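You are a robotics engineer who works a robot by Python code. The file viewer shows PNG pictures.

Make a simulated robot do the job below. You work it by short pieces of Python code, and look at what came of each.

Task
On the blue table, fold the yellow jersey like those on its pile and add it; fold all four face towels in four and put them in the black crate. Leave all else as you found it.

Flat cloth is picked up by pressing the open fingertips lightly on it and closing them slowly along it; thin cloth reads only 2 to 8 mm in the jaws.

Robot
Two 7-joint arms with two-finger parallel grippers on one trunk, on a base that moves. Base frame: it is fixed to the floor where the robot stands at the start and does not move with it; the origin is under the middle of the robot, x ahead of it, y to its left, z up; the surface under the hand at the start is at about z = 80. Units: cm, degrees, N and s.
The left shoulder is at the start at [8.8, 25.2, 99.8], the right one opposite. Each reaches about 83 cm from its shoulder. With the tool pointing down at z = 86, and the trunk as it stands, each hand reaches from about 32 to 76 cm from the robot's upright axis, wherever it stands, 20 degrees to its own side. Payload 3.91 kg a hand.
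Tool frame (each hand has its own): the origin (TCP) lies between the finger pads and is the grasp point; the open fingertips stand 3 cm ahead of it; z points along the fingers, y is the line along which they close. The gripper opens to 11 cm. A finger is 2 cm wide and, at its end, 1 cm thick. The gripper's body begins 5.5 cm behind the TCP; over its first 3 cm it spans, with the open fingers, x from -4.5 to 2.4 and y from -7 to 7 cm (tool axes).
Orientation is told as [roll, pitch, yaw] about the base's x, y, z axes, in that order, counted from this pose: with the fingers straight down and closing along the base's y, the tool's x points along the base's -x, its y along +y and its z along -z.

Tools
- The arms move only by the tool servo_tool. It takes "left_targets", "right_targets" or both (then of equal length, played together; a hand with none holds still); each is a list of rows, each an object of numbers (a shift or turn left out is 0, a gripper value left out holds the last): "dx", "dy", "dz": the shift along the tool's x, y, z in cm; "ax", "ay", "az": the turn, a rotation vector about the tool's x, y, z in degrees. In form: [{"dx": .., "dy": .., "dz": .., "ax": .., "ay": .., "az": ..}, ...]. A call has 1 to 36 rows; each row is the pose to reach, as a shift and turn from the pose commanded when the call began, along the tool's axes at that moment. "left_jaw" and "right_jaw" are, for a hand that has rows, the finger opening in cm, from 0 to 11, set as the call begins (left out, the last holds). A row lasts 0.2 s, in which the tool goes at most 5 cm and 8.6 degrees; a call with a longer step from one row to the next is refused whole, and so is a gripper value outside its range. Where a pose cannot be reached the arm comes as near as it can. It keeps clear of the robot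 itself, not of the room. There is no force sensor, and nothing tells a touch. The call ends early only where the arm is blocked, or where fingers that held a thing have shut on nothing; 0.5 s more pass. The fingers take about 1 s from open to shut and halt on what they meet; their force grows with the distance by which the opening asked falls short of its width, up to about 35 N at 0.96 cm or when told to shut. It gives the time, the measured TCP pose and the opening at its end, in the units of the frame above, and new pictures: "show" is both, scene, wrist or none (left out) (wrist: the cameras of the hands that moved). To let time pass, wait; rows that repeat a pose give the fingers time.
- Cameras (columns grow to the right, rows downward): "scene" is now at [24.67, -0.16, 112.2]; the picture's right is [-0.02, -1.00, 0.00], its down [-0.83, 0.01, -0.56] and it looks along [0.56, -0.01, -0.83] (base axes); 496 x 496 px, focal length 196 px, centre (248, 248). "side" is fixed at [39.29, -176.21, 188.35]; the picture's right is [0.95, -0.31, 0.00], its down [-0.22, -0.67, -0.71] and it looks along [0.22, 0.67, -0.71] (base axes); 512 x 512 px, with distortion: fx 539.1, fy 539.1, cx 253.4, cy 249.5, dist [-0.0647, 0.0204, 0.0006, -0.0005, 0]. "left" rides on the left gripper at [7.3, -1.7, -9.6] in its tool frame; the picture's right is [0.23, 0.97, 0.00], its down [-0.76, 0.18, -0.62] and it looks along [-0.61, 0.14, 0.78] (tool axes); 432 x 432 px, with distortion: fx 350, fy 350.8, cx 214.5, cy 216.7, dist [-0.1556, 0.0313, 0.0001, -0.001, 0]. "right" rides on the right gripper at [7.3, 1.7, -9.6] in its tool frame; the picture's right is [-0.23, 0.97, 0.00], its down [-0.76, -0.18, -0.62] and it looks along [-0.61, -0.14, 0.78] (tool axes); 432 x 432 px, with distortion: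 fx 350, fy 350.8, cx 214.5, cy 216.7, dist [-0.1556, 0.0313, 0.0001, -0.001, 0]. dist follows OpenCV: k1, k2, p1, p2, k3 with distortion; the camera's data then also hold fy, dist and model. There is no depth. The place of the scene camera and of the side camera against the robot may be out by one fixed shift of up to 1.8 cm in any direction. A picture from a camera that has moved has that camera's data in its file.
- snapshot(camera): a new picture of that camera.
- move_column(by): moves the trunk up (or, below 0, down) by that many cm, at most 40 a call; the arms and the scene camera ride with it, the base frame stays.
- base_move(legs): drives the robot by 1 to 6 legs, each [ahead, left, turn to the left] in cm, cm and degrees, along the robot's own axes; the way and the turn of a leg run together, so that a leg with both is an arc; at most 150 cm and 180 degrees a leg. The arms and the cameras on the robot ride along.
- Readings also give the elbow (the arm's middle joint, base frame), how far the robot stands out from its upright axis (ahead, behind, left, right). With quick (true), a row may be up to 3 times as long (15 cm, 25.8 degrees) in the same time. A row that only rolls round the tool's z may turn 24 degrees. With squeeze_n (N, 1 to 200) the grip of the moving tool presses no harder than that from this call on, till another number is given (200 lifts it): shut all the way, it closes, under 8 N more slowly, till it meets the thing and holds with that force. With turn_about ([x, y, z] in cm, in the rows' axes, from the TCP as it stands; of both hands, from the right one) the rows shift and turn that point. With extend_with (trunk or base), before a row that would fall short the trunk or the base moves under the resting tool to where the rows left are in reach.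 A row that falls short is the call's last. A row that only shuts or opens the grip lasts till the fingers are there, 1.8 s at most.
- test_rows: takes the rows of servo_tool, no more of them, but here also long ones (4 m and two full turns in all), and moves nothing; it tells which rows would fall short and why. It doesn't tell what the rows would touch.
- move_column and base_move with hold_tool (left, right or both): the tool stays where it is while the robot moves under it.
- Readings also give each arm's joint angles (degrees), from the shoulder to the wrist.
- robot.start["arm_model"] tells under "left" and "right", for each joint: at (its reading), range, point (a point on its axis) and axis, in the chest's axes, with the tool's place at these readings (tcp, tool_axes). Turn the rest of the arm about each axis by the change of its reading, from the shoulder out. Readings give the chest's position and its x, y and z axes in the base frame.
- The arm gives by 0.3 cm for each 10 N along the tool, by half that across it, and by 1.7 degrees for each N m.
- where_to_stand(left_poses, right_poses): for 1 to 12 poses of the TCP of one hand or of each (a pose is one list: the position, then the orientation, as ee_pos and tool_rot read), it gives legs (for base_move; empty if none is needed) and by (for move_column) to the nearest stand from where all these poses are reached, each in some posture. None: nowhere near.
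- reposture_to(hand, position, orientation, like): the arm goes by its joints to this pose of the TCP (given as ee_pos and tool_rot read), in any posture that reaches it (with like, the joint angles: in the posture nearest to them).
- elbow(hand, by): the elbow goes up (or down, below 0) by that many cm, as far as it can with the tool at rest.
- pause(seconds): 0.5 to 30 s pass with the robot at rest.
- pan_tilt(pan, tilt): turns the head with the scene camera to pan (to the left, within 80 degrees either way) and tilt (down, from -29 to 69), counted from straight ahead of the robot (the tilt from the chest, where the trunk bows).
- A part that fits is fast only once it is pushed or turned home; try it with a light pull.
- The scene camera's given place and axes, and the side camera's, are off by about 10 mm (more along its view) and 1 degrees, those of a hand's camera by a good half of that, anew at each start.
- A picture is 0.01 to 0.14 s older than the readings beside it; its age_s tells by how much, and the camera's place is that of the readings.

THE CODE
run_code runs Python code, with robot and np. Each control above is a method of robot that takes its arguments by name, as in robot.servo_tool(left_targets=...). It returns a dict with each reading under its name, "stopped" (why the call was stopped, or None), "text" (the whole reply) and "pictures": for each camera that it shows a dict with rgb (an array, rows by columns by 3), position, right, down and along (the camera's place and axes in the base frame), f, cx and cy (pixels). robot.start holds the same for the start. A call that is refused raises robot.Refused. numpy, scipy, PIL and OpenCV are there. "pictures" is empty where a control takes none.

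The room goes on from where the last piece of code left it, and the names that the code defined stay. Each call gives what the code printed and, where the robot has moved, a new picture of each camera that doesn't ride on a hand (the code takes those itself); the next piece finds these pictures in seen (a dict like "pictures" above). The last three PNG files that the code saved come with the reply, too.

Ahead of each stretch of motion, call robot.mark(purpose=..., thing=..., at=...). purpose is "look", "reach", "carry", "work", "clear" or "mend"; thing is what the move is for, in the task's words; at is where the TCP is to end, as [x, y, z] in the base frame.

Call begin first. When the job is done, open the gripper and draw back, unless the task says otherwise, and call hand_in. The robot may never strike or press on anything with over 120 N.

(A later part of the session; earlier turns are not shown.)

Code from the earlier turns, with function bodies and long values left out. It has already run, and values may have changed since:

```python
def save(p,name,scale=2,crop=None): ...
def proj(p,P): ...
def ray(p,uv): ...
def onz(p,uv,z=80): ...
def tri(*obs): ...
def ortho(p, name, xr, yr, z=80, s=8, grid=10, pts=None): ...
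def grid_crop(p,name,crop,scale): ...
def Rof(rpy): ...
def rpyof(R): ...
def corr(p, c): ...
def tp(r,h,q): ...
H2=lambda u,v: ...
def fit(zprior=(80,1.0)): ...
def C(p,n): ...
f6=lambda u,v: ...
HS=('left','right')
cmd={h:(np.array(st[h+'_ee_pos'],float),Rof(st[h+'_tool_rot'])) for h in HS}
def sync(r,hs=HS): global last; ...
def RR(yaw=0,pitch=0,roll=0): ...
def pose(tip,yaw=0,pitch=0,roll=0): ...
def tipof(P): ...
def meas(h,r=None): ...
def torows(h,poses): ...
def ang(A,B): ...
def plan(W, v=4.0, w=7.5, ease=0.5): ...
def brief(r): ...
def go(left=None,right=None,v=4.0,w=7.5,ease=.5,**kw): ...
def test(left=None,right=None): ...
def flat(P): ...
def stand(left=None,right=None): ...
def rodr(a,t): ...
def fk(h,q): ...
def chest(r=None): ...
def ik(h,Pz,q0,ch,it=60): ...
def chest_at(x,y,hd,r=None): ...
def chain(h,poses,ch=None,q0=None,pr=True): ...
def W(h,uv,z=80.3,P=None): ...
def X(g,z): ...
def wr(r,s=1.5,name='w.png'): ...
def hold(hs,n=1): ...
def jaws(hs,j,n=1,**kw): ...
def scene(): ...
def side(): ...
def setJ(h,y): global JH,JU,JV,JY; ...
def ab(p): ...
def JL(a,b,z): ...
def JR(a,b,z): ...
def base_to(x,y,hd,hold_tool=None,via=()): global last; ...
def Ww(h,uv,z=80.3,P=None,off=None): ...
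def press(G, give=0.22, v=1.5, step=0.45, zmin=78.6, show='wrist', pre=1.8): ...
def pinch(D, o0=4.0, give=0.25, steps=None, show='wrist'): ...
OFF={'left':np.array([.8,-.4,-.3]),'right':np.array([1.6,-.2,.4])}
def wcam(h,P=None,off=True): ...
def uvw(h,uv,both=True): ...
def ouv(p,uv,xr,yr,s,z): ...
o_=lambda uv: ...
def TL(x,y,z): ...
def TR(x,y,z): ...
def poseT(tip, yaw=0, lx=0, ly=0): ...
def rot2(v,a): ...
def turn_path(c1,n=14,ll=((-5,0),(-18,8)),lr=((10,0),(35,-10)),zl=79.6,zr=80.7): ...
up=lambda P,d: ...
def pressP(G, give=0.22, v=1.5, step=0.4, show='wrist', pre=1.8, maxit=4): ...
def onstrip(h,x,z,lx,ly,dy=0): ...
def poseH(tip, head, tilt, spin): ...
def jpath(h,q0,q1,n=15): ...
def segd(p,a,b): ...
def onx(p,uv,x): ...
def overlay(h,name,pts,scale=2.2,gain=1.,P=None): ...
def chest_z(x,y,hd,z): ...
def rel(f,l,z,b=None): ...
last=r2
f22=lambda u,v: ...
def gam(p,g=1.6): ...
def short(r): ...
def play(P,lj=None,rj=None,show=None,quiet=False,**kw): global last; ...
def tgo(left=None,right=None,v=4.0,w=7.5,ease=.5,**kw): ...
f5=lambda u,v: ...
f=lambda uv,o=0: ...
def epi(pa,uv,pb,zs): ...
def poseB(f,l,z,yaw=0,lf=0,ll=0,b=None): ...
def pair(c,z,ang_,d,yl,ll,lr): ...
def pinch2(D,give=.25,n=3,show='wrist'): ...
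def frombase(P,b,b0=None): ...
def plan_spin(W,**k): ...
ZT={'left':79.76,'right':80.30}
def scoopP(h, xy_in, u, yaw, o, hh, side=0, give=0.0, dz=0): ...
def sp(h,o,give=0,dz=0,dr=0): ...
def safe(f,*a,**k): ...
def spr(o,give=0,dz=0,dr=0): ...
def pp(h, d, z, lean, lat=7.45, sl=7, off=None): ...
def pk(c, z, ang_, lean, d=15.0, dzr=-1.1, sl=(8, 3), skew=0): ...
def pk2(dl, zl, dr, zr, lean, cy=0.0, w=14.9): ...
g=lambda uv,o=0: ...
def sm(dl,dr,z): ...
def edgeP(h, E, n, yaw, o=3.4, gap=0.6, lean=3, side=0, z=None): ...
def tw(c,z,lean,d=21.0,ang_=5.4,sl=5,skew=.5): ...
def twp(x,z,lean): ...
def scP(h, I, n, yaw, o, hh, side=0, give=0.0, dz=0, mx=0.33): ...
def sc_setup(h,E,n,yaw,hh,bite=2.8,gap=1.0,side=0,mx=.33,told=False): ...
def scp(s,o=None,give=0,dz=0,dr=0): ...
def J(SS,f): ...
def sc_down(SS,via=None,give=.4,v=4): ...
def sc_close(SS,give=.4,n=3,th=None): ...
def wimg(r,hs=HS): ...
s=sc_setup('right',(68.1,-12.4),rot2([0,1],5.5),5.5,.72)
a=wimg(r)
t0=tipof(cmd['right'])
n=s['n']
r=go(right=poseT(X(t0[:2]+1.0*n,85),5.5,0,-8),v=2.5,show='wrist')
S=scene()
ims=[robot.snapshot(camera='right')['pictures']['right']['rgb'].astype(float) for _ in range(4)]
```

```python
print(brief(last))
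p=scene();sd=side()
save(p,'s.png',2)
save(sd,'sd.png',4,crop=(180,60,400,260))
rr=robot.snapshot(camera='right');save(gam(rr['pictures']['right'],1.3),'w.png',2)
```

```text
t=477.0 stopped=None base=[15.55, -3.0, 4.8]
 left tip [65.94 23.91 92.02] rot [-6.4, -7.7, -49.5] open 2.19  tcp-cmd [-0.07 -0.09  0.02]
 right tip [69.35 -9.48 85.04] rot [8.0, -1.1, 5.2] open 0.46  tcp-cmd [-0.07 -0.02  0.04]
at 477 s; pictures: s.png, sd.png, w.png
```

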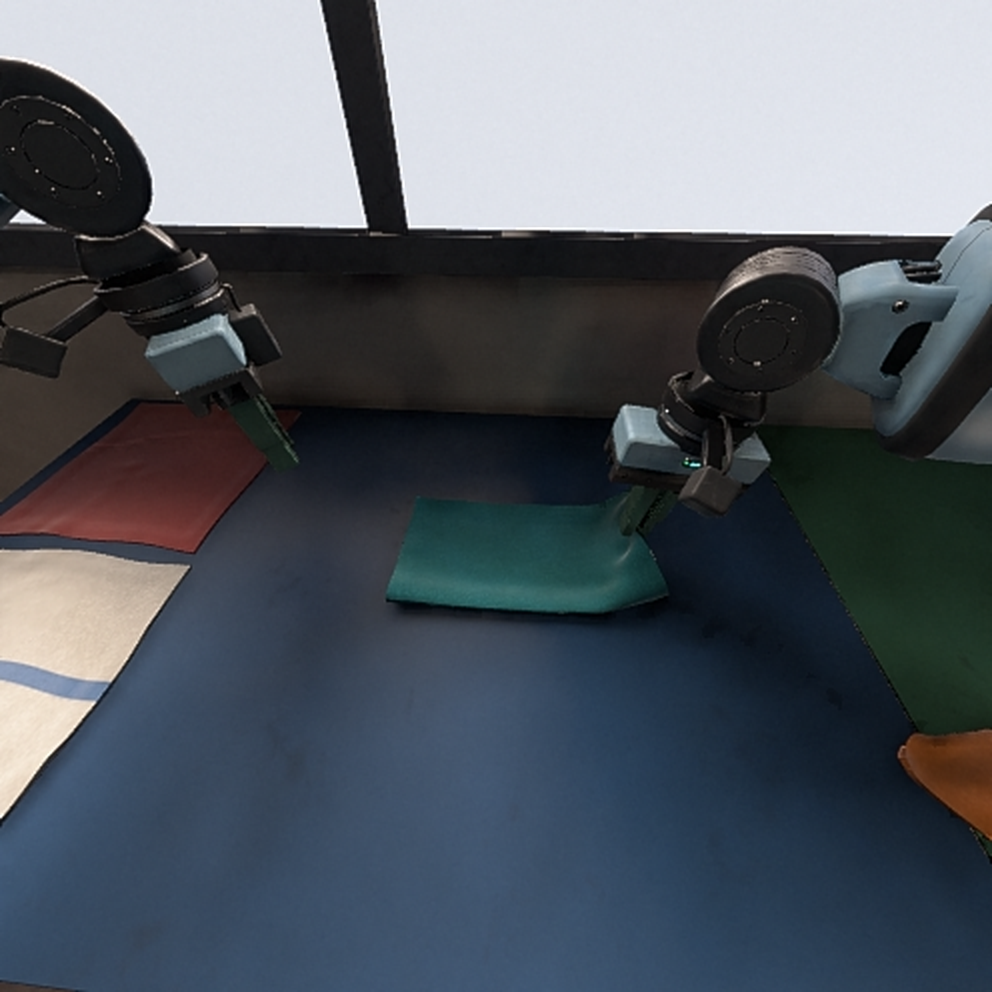

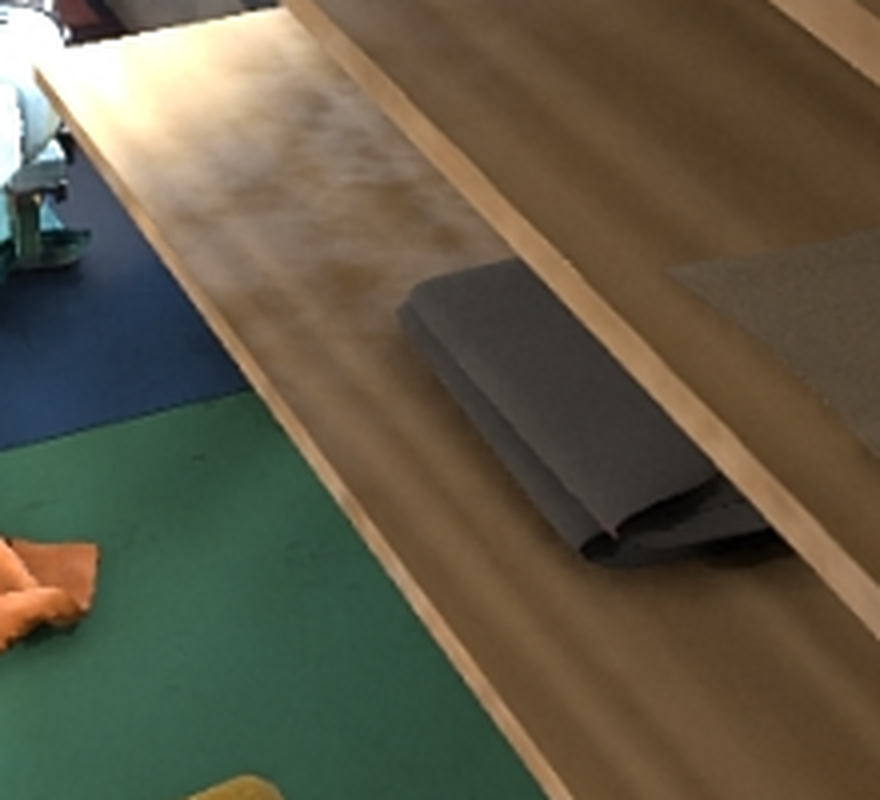

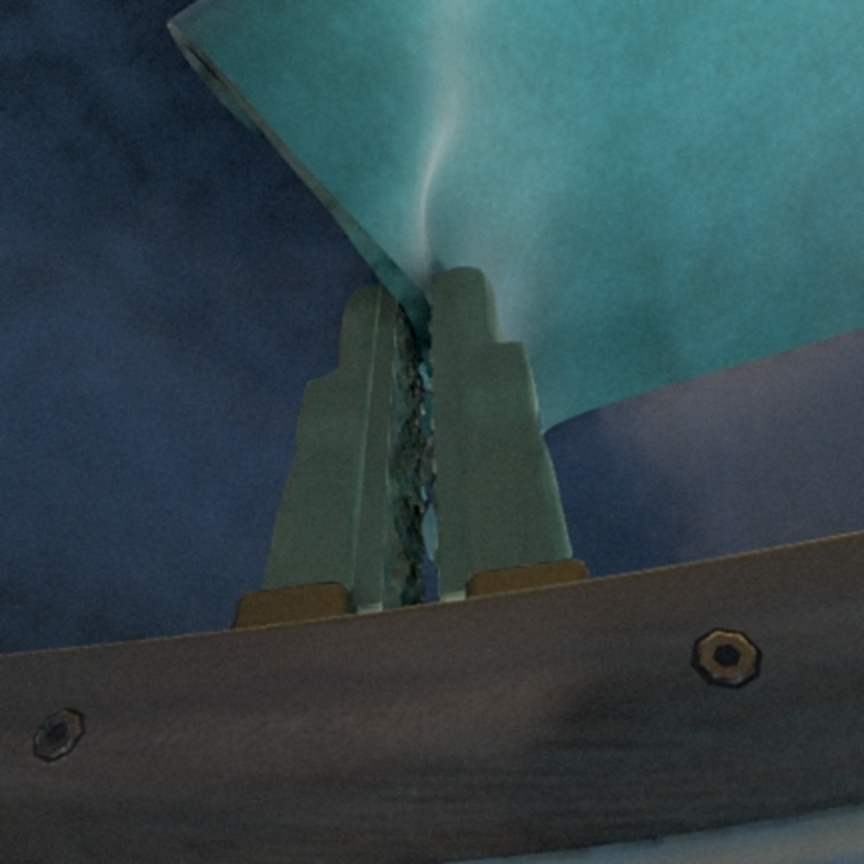

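```python
robot.mark(purpose='work',thing='teal face towel',at=[67.5,13.3,86])
r=tgo(right=[poseT((69.2,-7.6,87.6),5.3,0,-3),poseT((68.95,-4.8,89.2),5.3,0,6)],v=3,quiet=True,ease=.3)
r=base_to(15.55-11*np.sin(np.radians(5.2)),-3+11*np.cos(np.radians(5.2)),5.0)
p=scene();save(p,'s.png',4,crop=(130,130,370,370))
rr=robot.snapshot(camera='right');save(gam(rr['pictures']['right'],1.3),'w.png',1.5)
sd=side();save(sd,'sd.png',6,crop=(120,80,240,170))
```

```text
[[-0.05844980105173285, 10.98989134127951, 0.20000000000000018]]
t=480.2 stopped=None base=[14.29, 8.11, 5.3]
 left tip [64.78 35.15 92.  ] rot [-6.4, -7.7, -49.3] open 2.19  tcp-cmd [0. 0. 0.]
 right tip [67.82  6.4  89.27] rot [-5.9, 0.5, 5.4] open 0.43  tcp-cmd [0. 0. 0.]
at 480 s; pictures: scene, side, s.png, w.png, sd.png
```

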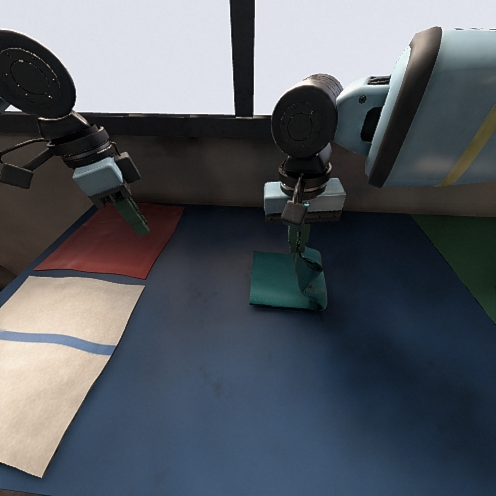

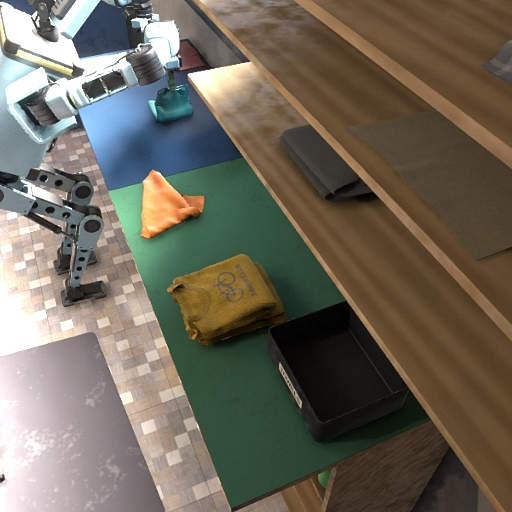

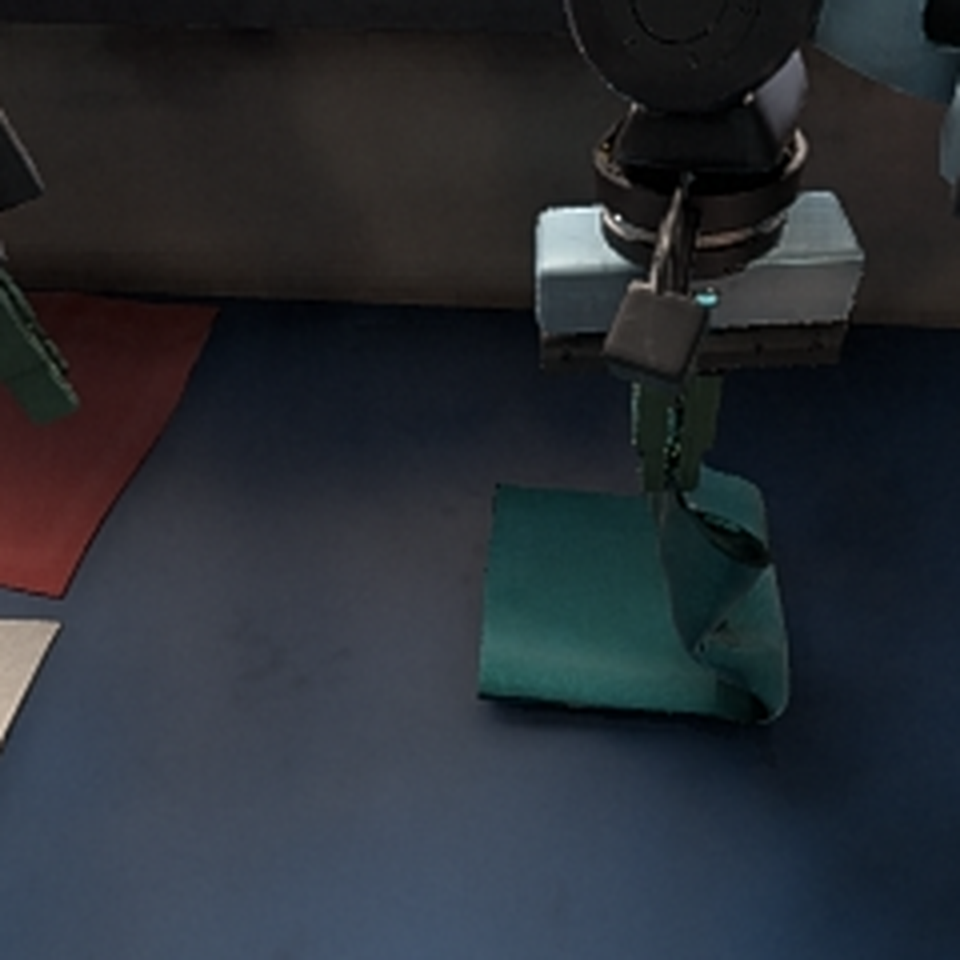

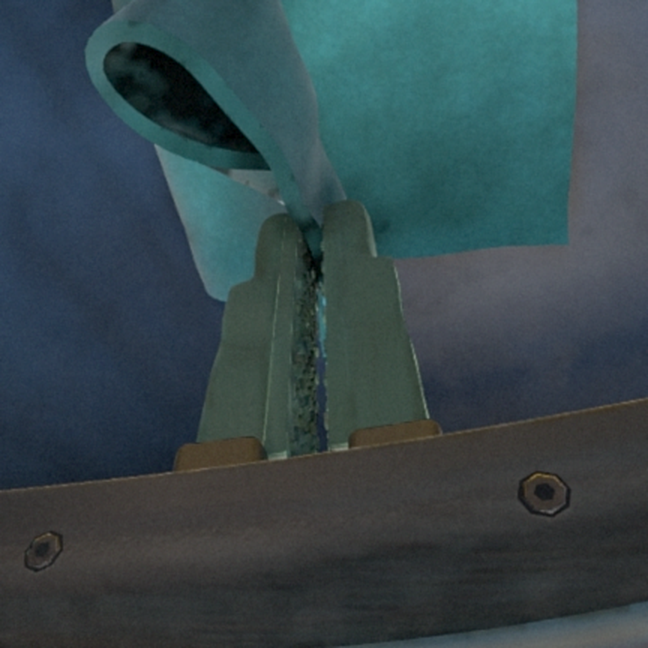

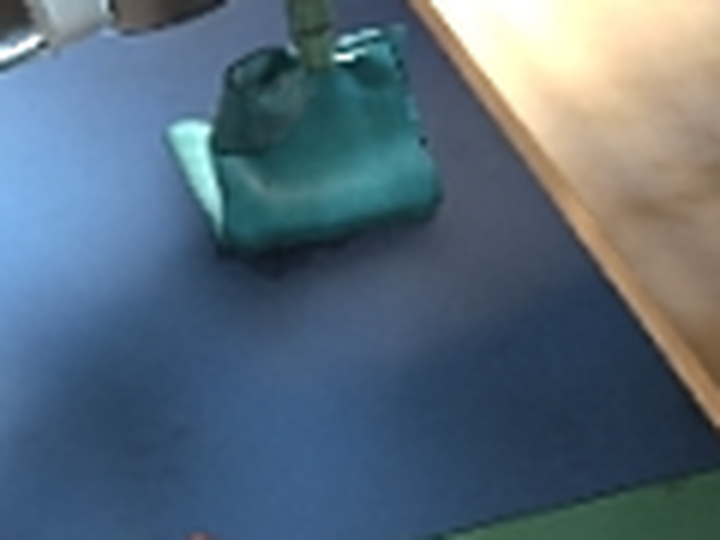

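```python
g=lambda uv:((uv[0]+.5)/4-.5+130,(uv[1]+.5)/4-.5+130)
for uv in [(497,486),(478,697),(770,722)]: print(onz(p,g(uv),80.5).round(1))
q=wcam('right',rr['pictures'])
for uv in [(567,243),(577,10),(400,255)]: print('w',onz(q,f(uv),80.6).round(1))
P1=poseT((67.55,10.5,86.7),5.3,-4,18);P2=poseT((67.35,13.6,83.0),5.3,-6,30)
print(test(right=plan({'right':[P1,P2]},3)['right']))
```

```text
[72.1 15.4 80.5]
[57.9 14.3 80.5]
[59.  -0.1 80.5]
w [71.6 15.8 80.6]
w [62.4 15.1 80.6]
w [71.8  8.6 80.6]
every row is in reach
at 480 s; pictures: scene, side
```

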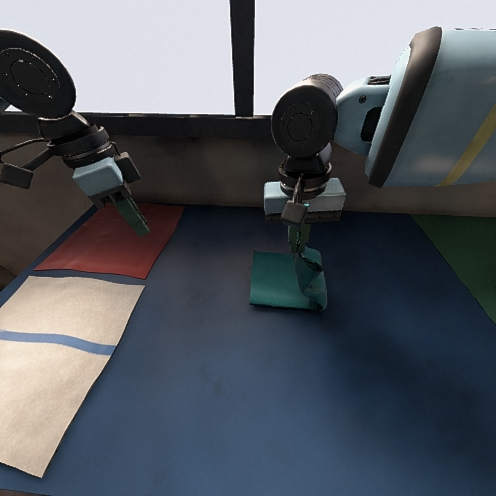

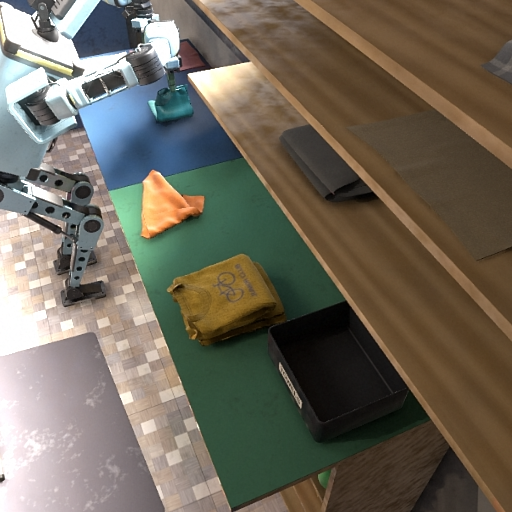

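```python
robot.mark(purpose='work',thing='teal face towel',at=[67.2,15,85.4])
P1=poseT((67.45,10.8,86.7),5.3,-4,18);P2=poseT((67.2,13.7,82.9),5.3,-5,30)
r=tgo(right=[P1,P2],v=3,show='wrist')
p=scene();save(p,'s.png',6,crop=(200,200,360,340))
save(gam(r['pictures']['right'],1.3),'w.png',1.5)
sd=side();save(sd,'sd.png',8,crop=(130,70,220,140))
```

```text
t=482.0 stopped=None base=[14.28, 8.13, 5.3]
 left tip [64.77 35.15 92.02] rot [-6.4, -7.7, -49.3] open 2.19  tcp-cmd [-0.01  0.    0.02]
 right tip [67.2  13.72 82.84] rot [-30.5, -2.0, 5.8] open 0.43  tcp-cmd [ 0.01  0.03 -0.07]
at 482 s; pictures: scene, side, s.png, w.png, sd.png
```

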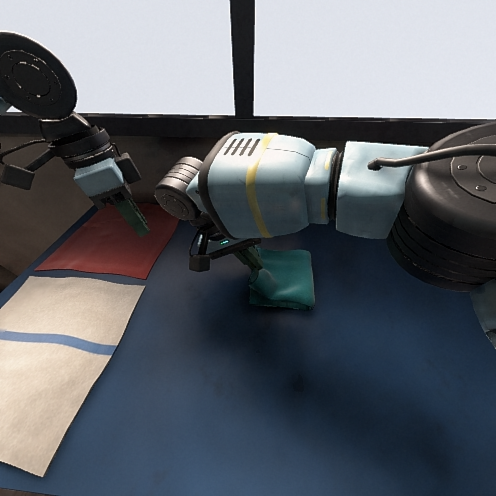

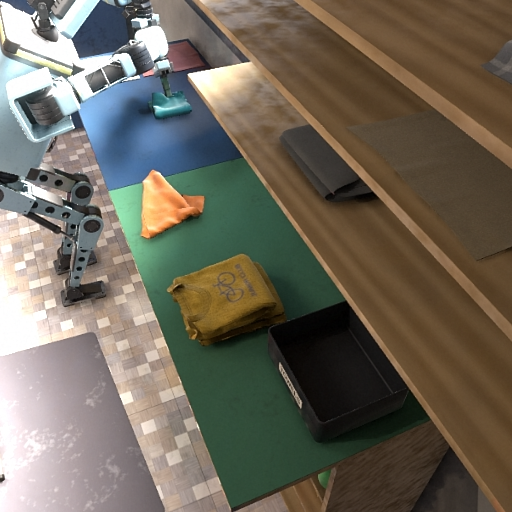

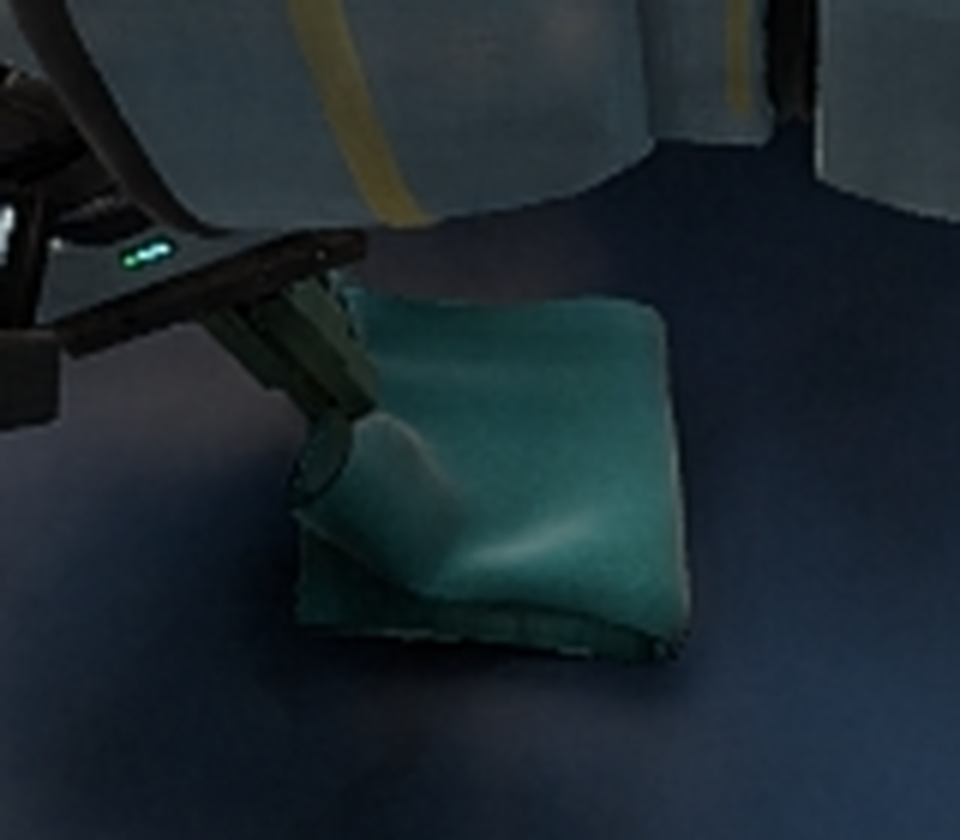

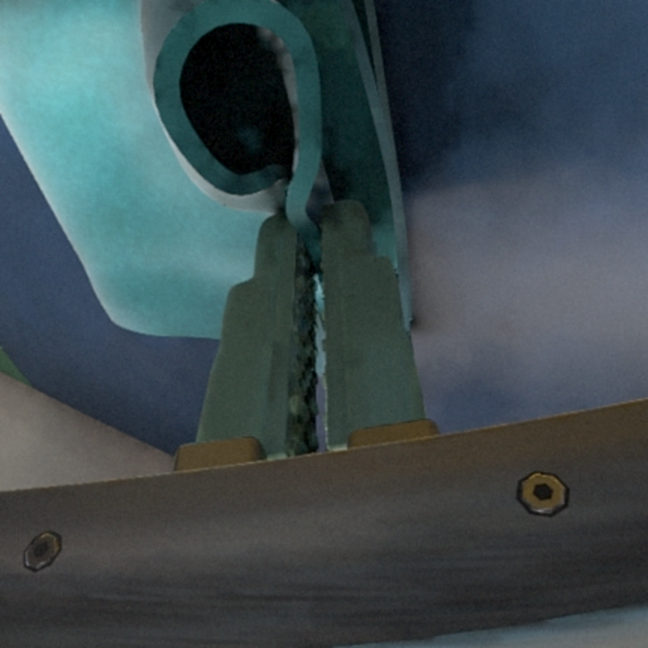

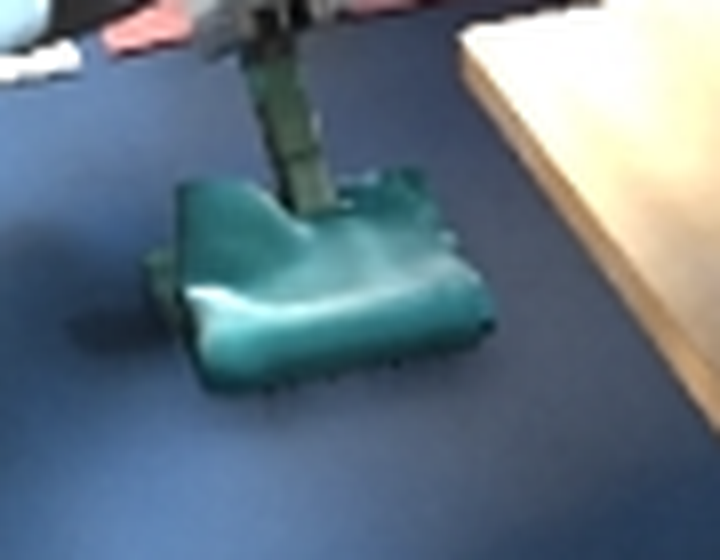

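```python
robot.mark(purpose='clear',thing='teal face towel',at=[64,20,95])
r=safe(jaws,['right'],2.2,quiet=True)
r=tgo(right=[poseT((66.9,17.5,83.0),5.3,-5,30),poseT((66.3,20,85.5),5.3,-5,22),poseT((63.5,20,92),5.3,-8,0)],v=3,show='wrist')
p=scene();save(p,'s.png',6,crop=(200,200,360,340))
save(gam(r['pictures']['right'],1.3),'w.png',1.5)
sd=side();save(sd,'sd.png',8,crop=(130,70,220,140))
```

```text
right hand would fall short: row 1, 2, 3 (row 1: the arm would meet the robot's body; short by 2.0 cm and 0.0 degrees; another posture of the arm reaches the last pose; with extend_with the robot looks for a place from which the rows are in reach)
Traceback (most recent call last):
  File "code192", line 3, in <module>
    r=tgo(right=[poseT((66.9,17.5,83.0),5.3,-5,30),poseT((66.3,20,85.5),5.3,-5,22),poseT((63.5,20,92),5.3,-8,0)],v=3,show='wrist')
  File "code84", line 21, in tgo
    if 'short' in t: print(t);raise RuntimeError('not in reach')
                              ^^^^^^^^^^^^^^^^^^^^^^^^^^^^^^^^^^
RuntimeError: not in reach
at 483 s; pictures: scene, side
```

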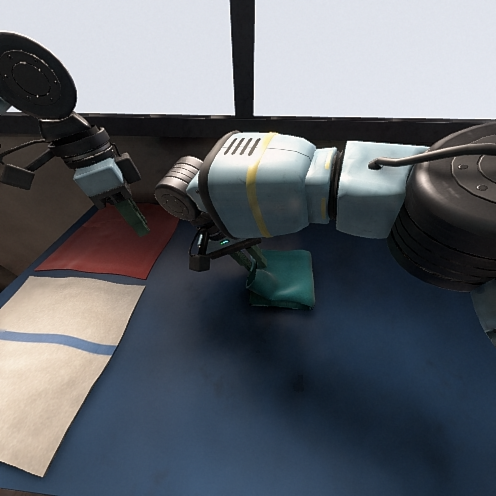

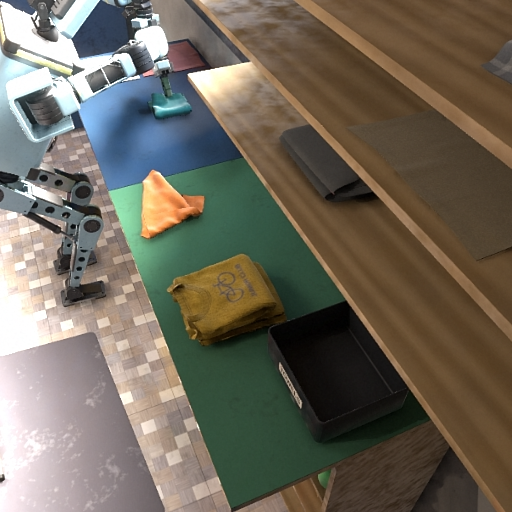

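```python
W=[poseT((66.9,17.2,83.0),5.3,-5,20),poseT((66.4,19.3,85.5),5.3,-5,12),poseT((63.5,19,92),5.3,-8,-3)]
print(test(right=plan({'right':W},3)['right']))
r=tgo(right=W,v=3,show='wrist')
p=scene();save(p,'s.png',6,crop=(200,200,360,340))
save(gam(r['pictures']['right'],1.3),'w.png',1.5)
sd=side();save(sd,'sd.png',8,crop=(130,70,220,140))
```

```text
every row is in reach
t=484.2 stopped=None base=[14.29, 8.14, 5.3]
 left tip [64.79 35.17 92.01] rot [-6.4, -7.7, -49.3] open 2.19  tcp-cmd [0.01 0.02 0.01]
 right tip [63.51 18.98 92.08] rot [2.4, -8.5, 4.9] open 2.23  tcp-cmd [-0.   -0.02  0.07]
at 484 s; pictures: scene, side, s.png, w.png, sd.png
```

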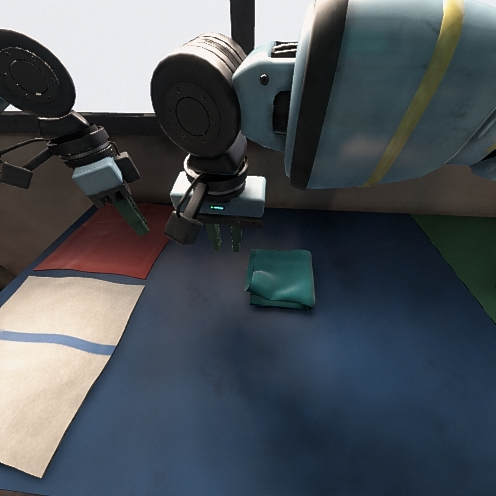

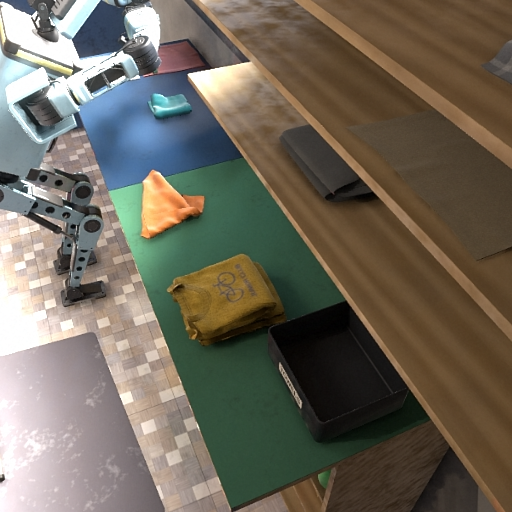

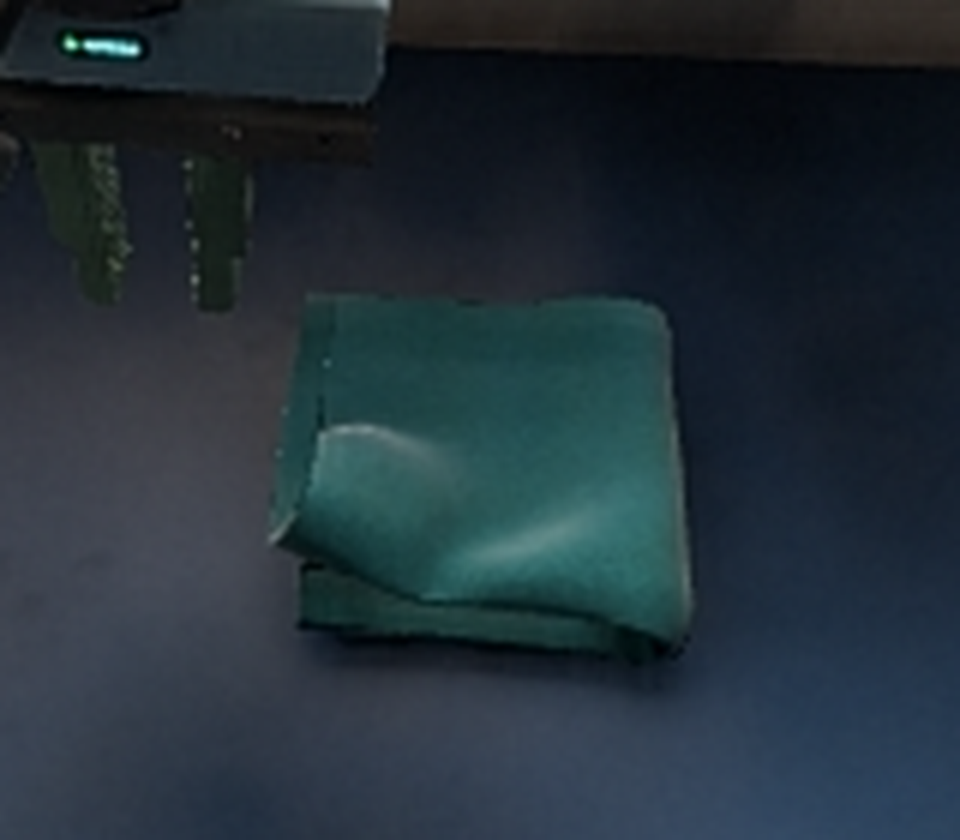

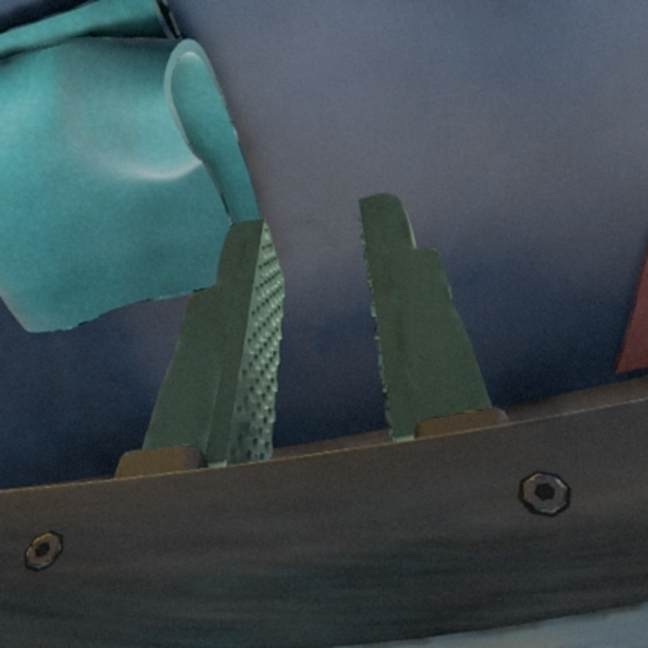

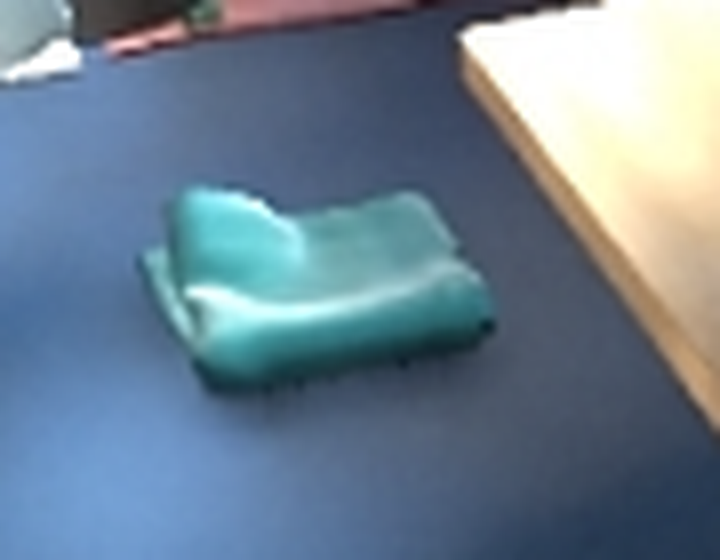

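```python
ortho(p,'o0.png',(52,80),(-6,22),81,28,5)
robot.mark(purpose='look',thing='white and red face towels',at=list(map(float,cmd['right'][0])))
r=robot.pan_tilt(pan=50,tilt=40);sync(r)
p=scene();save(gam(p,1.3),'s.png',2)
ortho(p,'o.png',(15,95),(20,90),80.2,12,5)
print(r['text'])
```

```text
time_s: 485.7
left_ee_pos: [64.77, 35.68, 94.96]
left_tool_rot: [-6.4, -7.7, -49.3]
left_opening: 2.19
left_joint angles: [146.8, 47.6, -102.3, 99.3, 112.6, -85.0, -4.7]
left_elbow: [41.1, 58.71, 111.7]
right_ee_pos: [63.07, 18.83, 95.01]
right_tool_rot: [2.3, -8.4, 5.0]
right_opening: 2.23
right_joint angles: [142.1, 4.4, -92.4, 87.6, 99.8, -86.4, 83.1]
right_elbow: [56.41, -12.79, 113.0]
trunk travel left (down, up): [-28.9, 22.5]
robot x, y, heading: [14.29, 8.13, 5.3]
stands out: [59.0, 32.0, 55.0, 32.0]
chest position: [20.85, 8.85, 103.95]
chest axes: [[0.8237, 0.0745, -0.5621], [-0.0901, 0.9959, 0.0], [0.5598, 0.0506, 0.8271]]
head pan, tilt: [49.9, 40.1]
at 486 s; pictures: scene, side, o0.png, s.png, o.png
```

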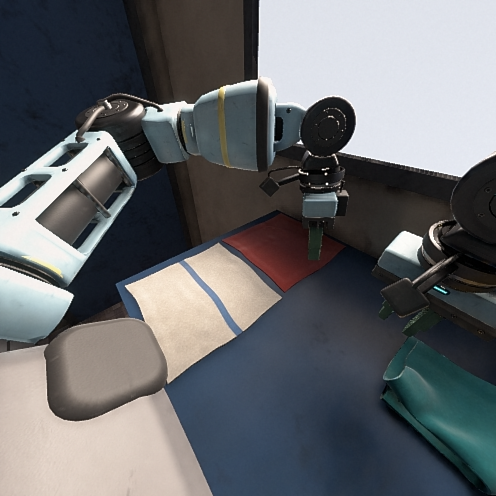

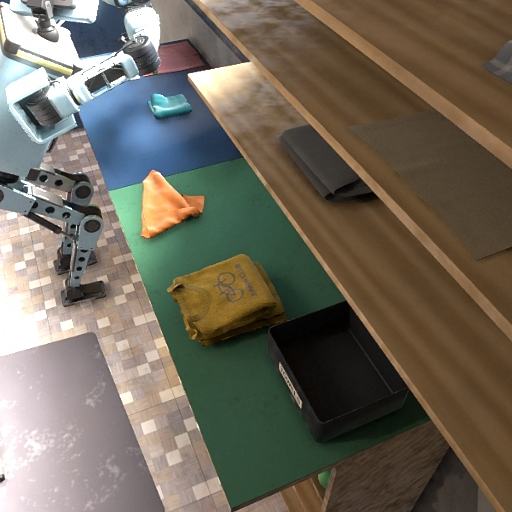

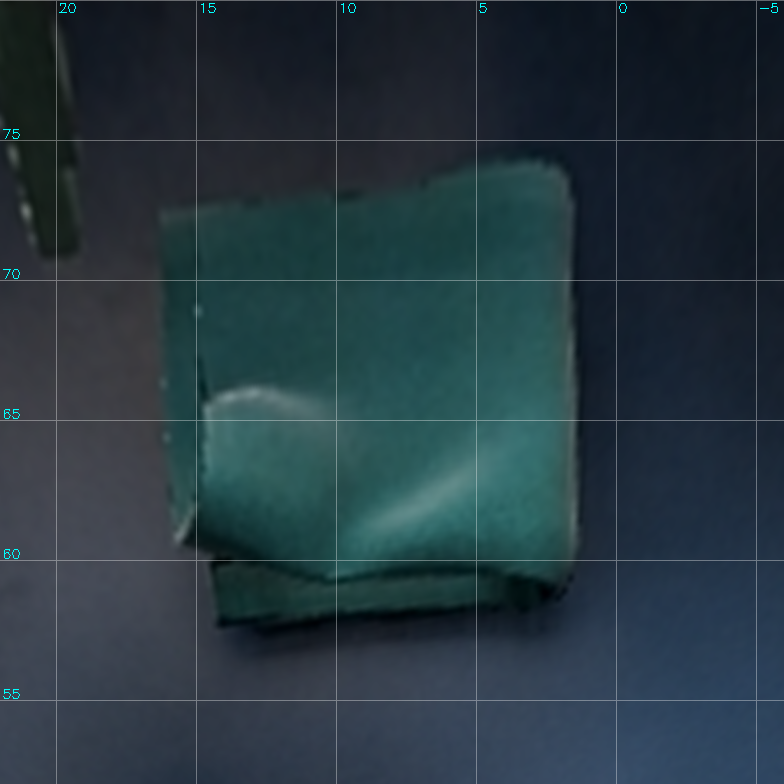

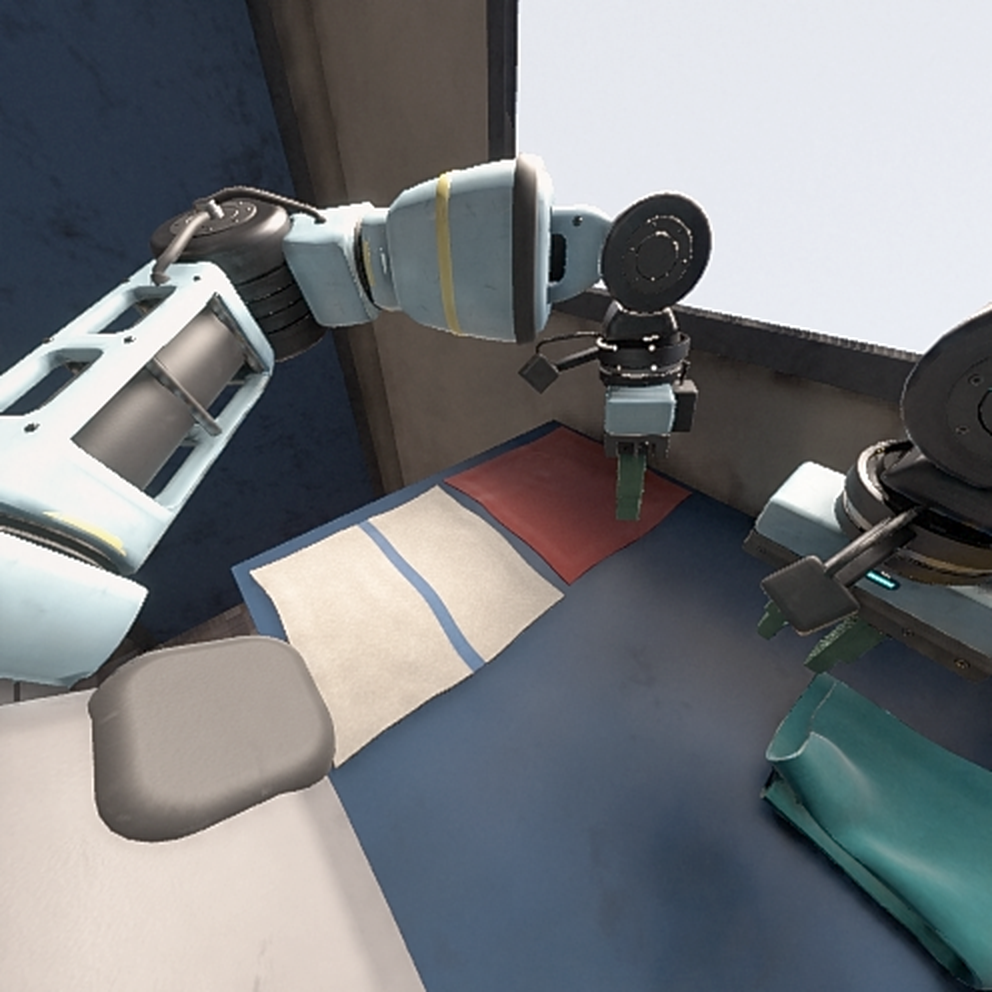

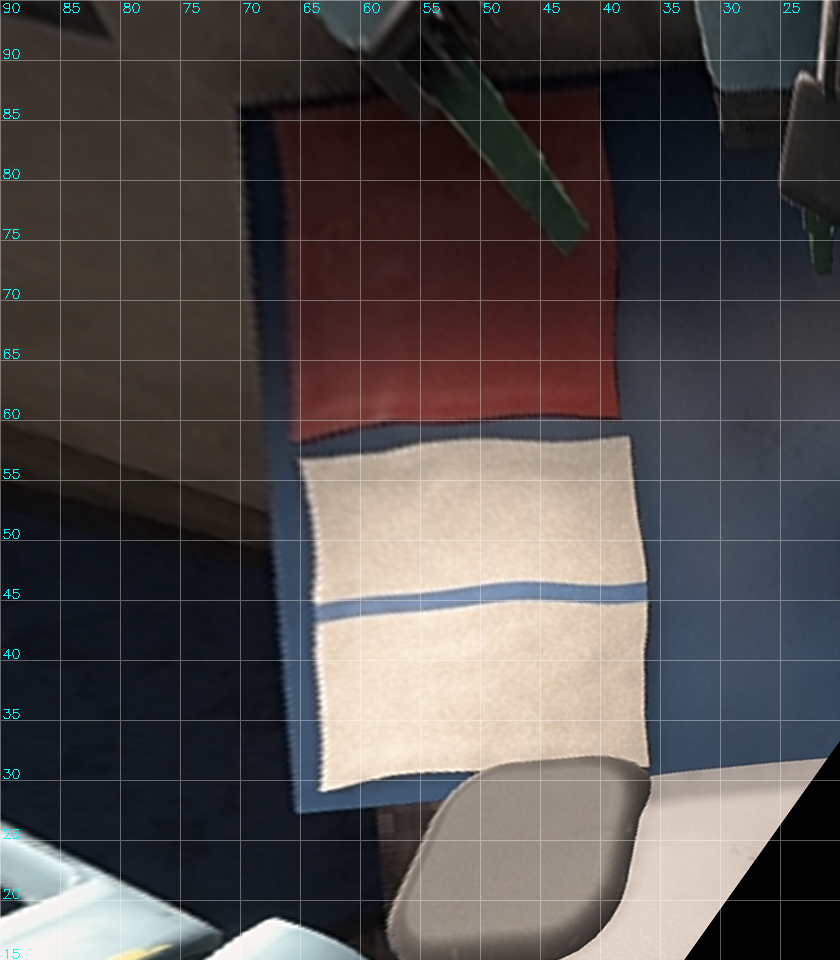

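```python
save(gam(p,2.2),'a.png',6,crop=(0,220,220,380))
h2=lambda uv:((uv[0]+.5)/2-.5,(uv[1]+.5)/2-.5)
for uv in [(243,603),(140,648),(20,690)]: print(onz(p,h2(uv),0).round(1))
print(p['position'])
# corner line of the walls
for uv in [(310,0),(345,170),(400,480)]:
    o,d=ray(p,h2(uv));print(d.round(3),(o+d*(84-o[0])/d[0]).round(1))
```

```text
[  9.9 140.8   0. ]
[-20.4 141.4   0. ]
[-50. 146.   0.]
[ 36.04210223  19.03494573 118.63540347]
[0.315 0.927 0.202] [ 84.  160.4 149.5]
[0.324 0.946 0.004] [ 84.  159.1 119.3]
[ 0.25   0.771 -0.586] [ 84.  166.7   6.4]
at 486 s; pictures: a.png
```

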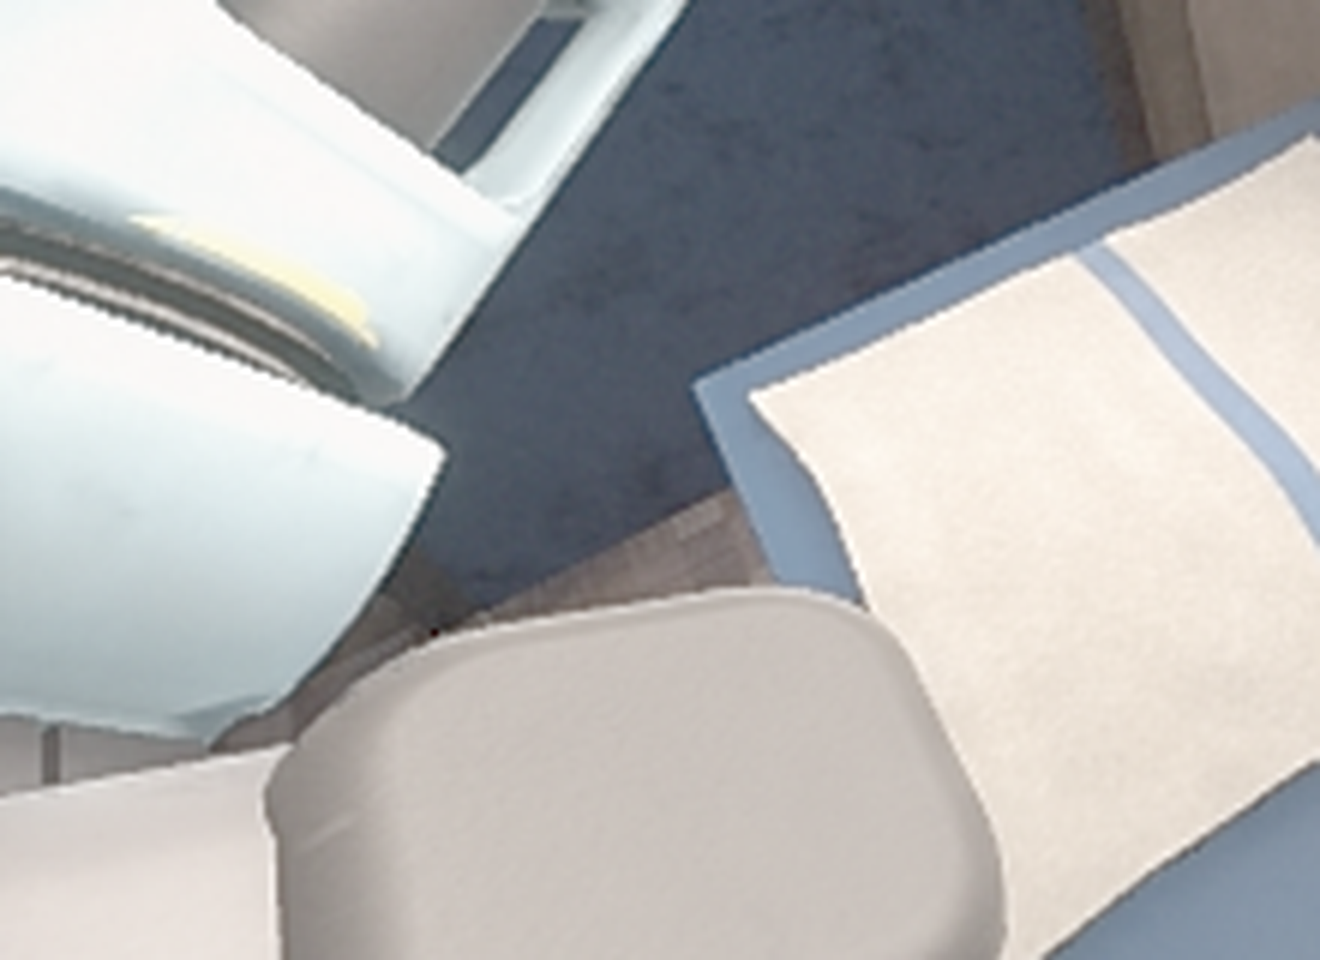

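```python
s0=robot.start['pictures']
save(np.hstack([gam(s0['side'],1.4),gam(seen['side'],1.4)]),'a.png',1.5)
save(gam(s0['scene'],1.4),'b.png',2)
sd=side()
for P in [(0,50,0),(-30,50,0),(0,80,0),(-30,80,0),(20,80,0)]: print(P,proj(sd,P).round())
import os;print(sorted(os.listdir('.')))
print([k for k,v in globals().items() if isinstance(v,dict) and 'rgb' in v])
```

```text
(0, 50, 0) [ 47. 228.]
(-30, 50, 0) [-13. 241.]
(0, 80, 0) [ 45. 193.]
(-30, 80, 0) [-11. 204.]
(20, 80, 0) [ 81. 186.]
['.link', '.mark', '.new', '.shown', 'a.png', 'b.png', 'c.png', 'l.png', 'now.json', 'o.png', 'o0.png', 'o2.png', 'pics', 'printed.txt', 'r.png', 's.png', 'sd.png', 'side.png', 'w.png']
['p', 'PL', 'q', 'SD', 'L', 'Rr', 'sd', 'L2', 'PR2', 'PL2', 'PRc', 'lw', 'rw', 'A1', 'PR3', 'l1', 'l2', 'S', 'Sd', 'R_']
at 486 s; pictures: a.png, b.png
```

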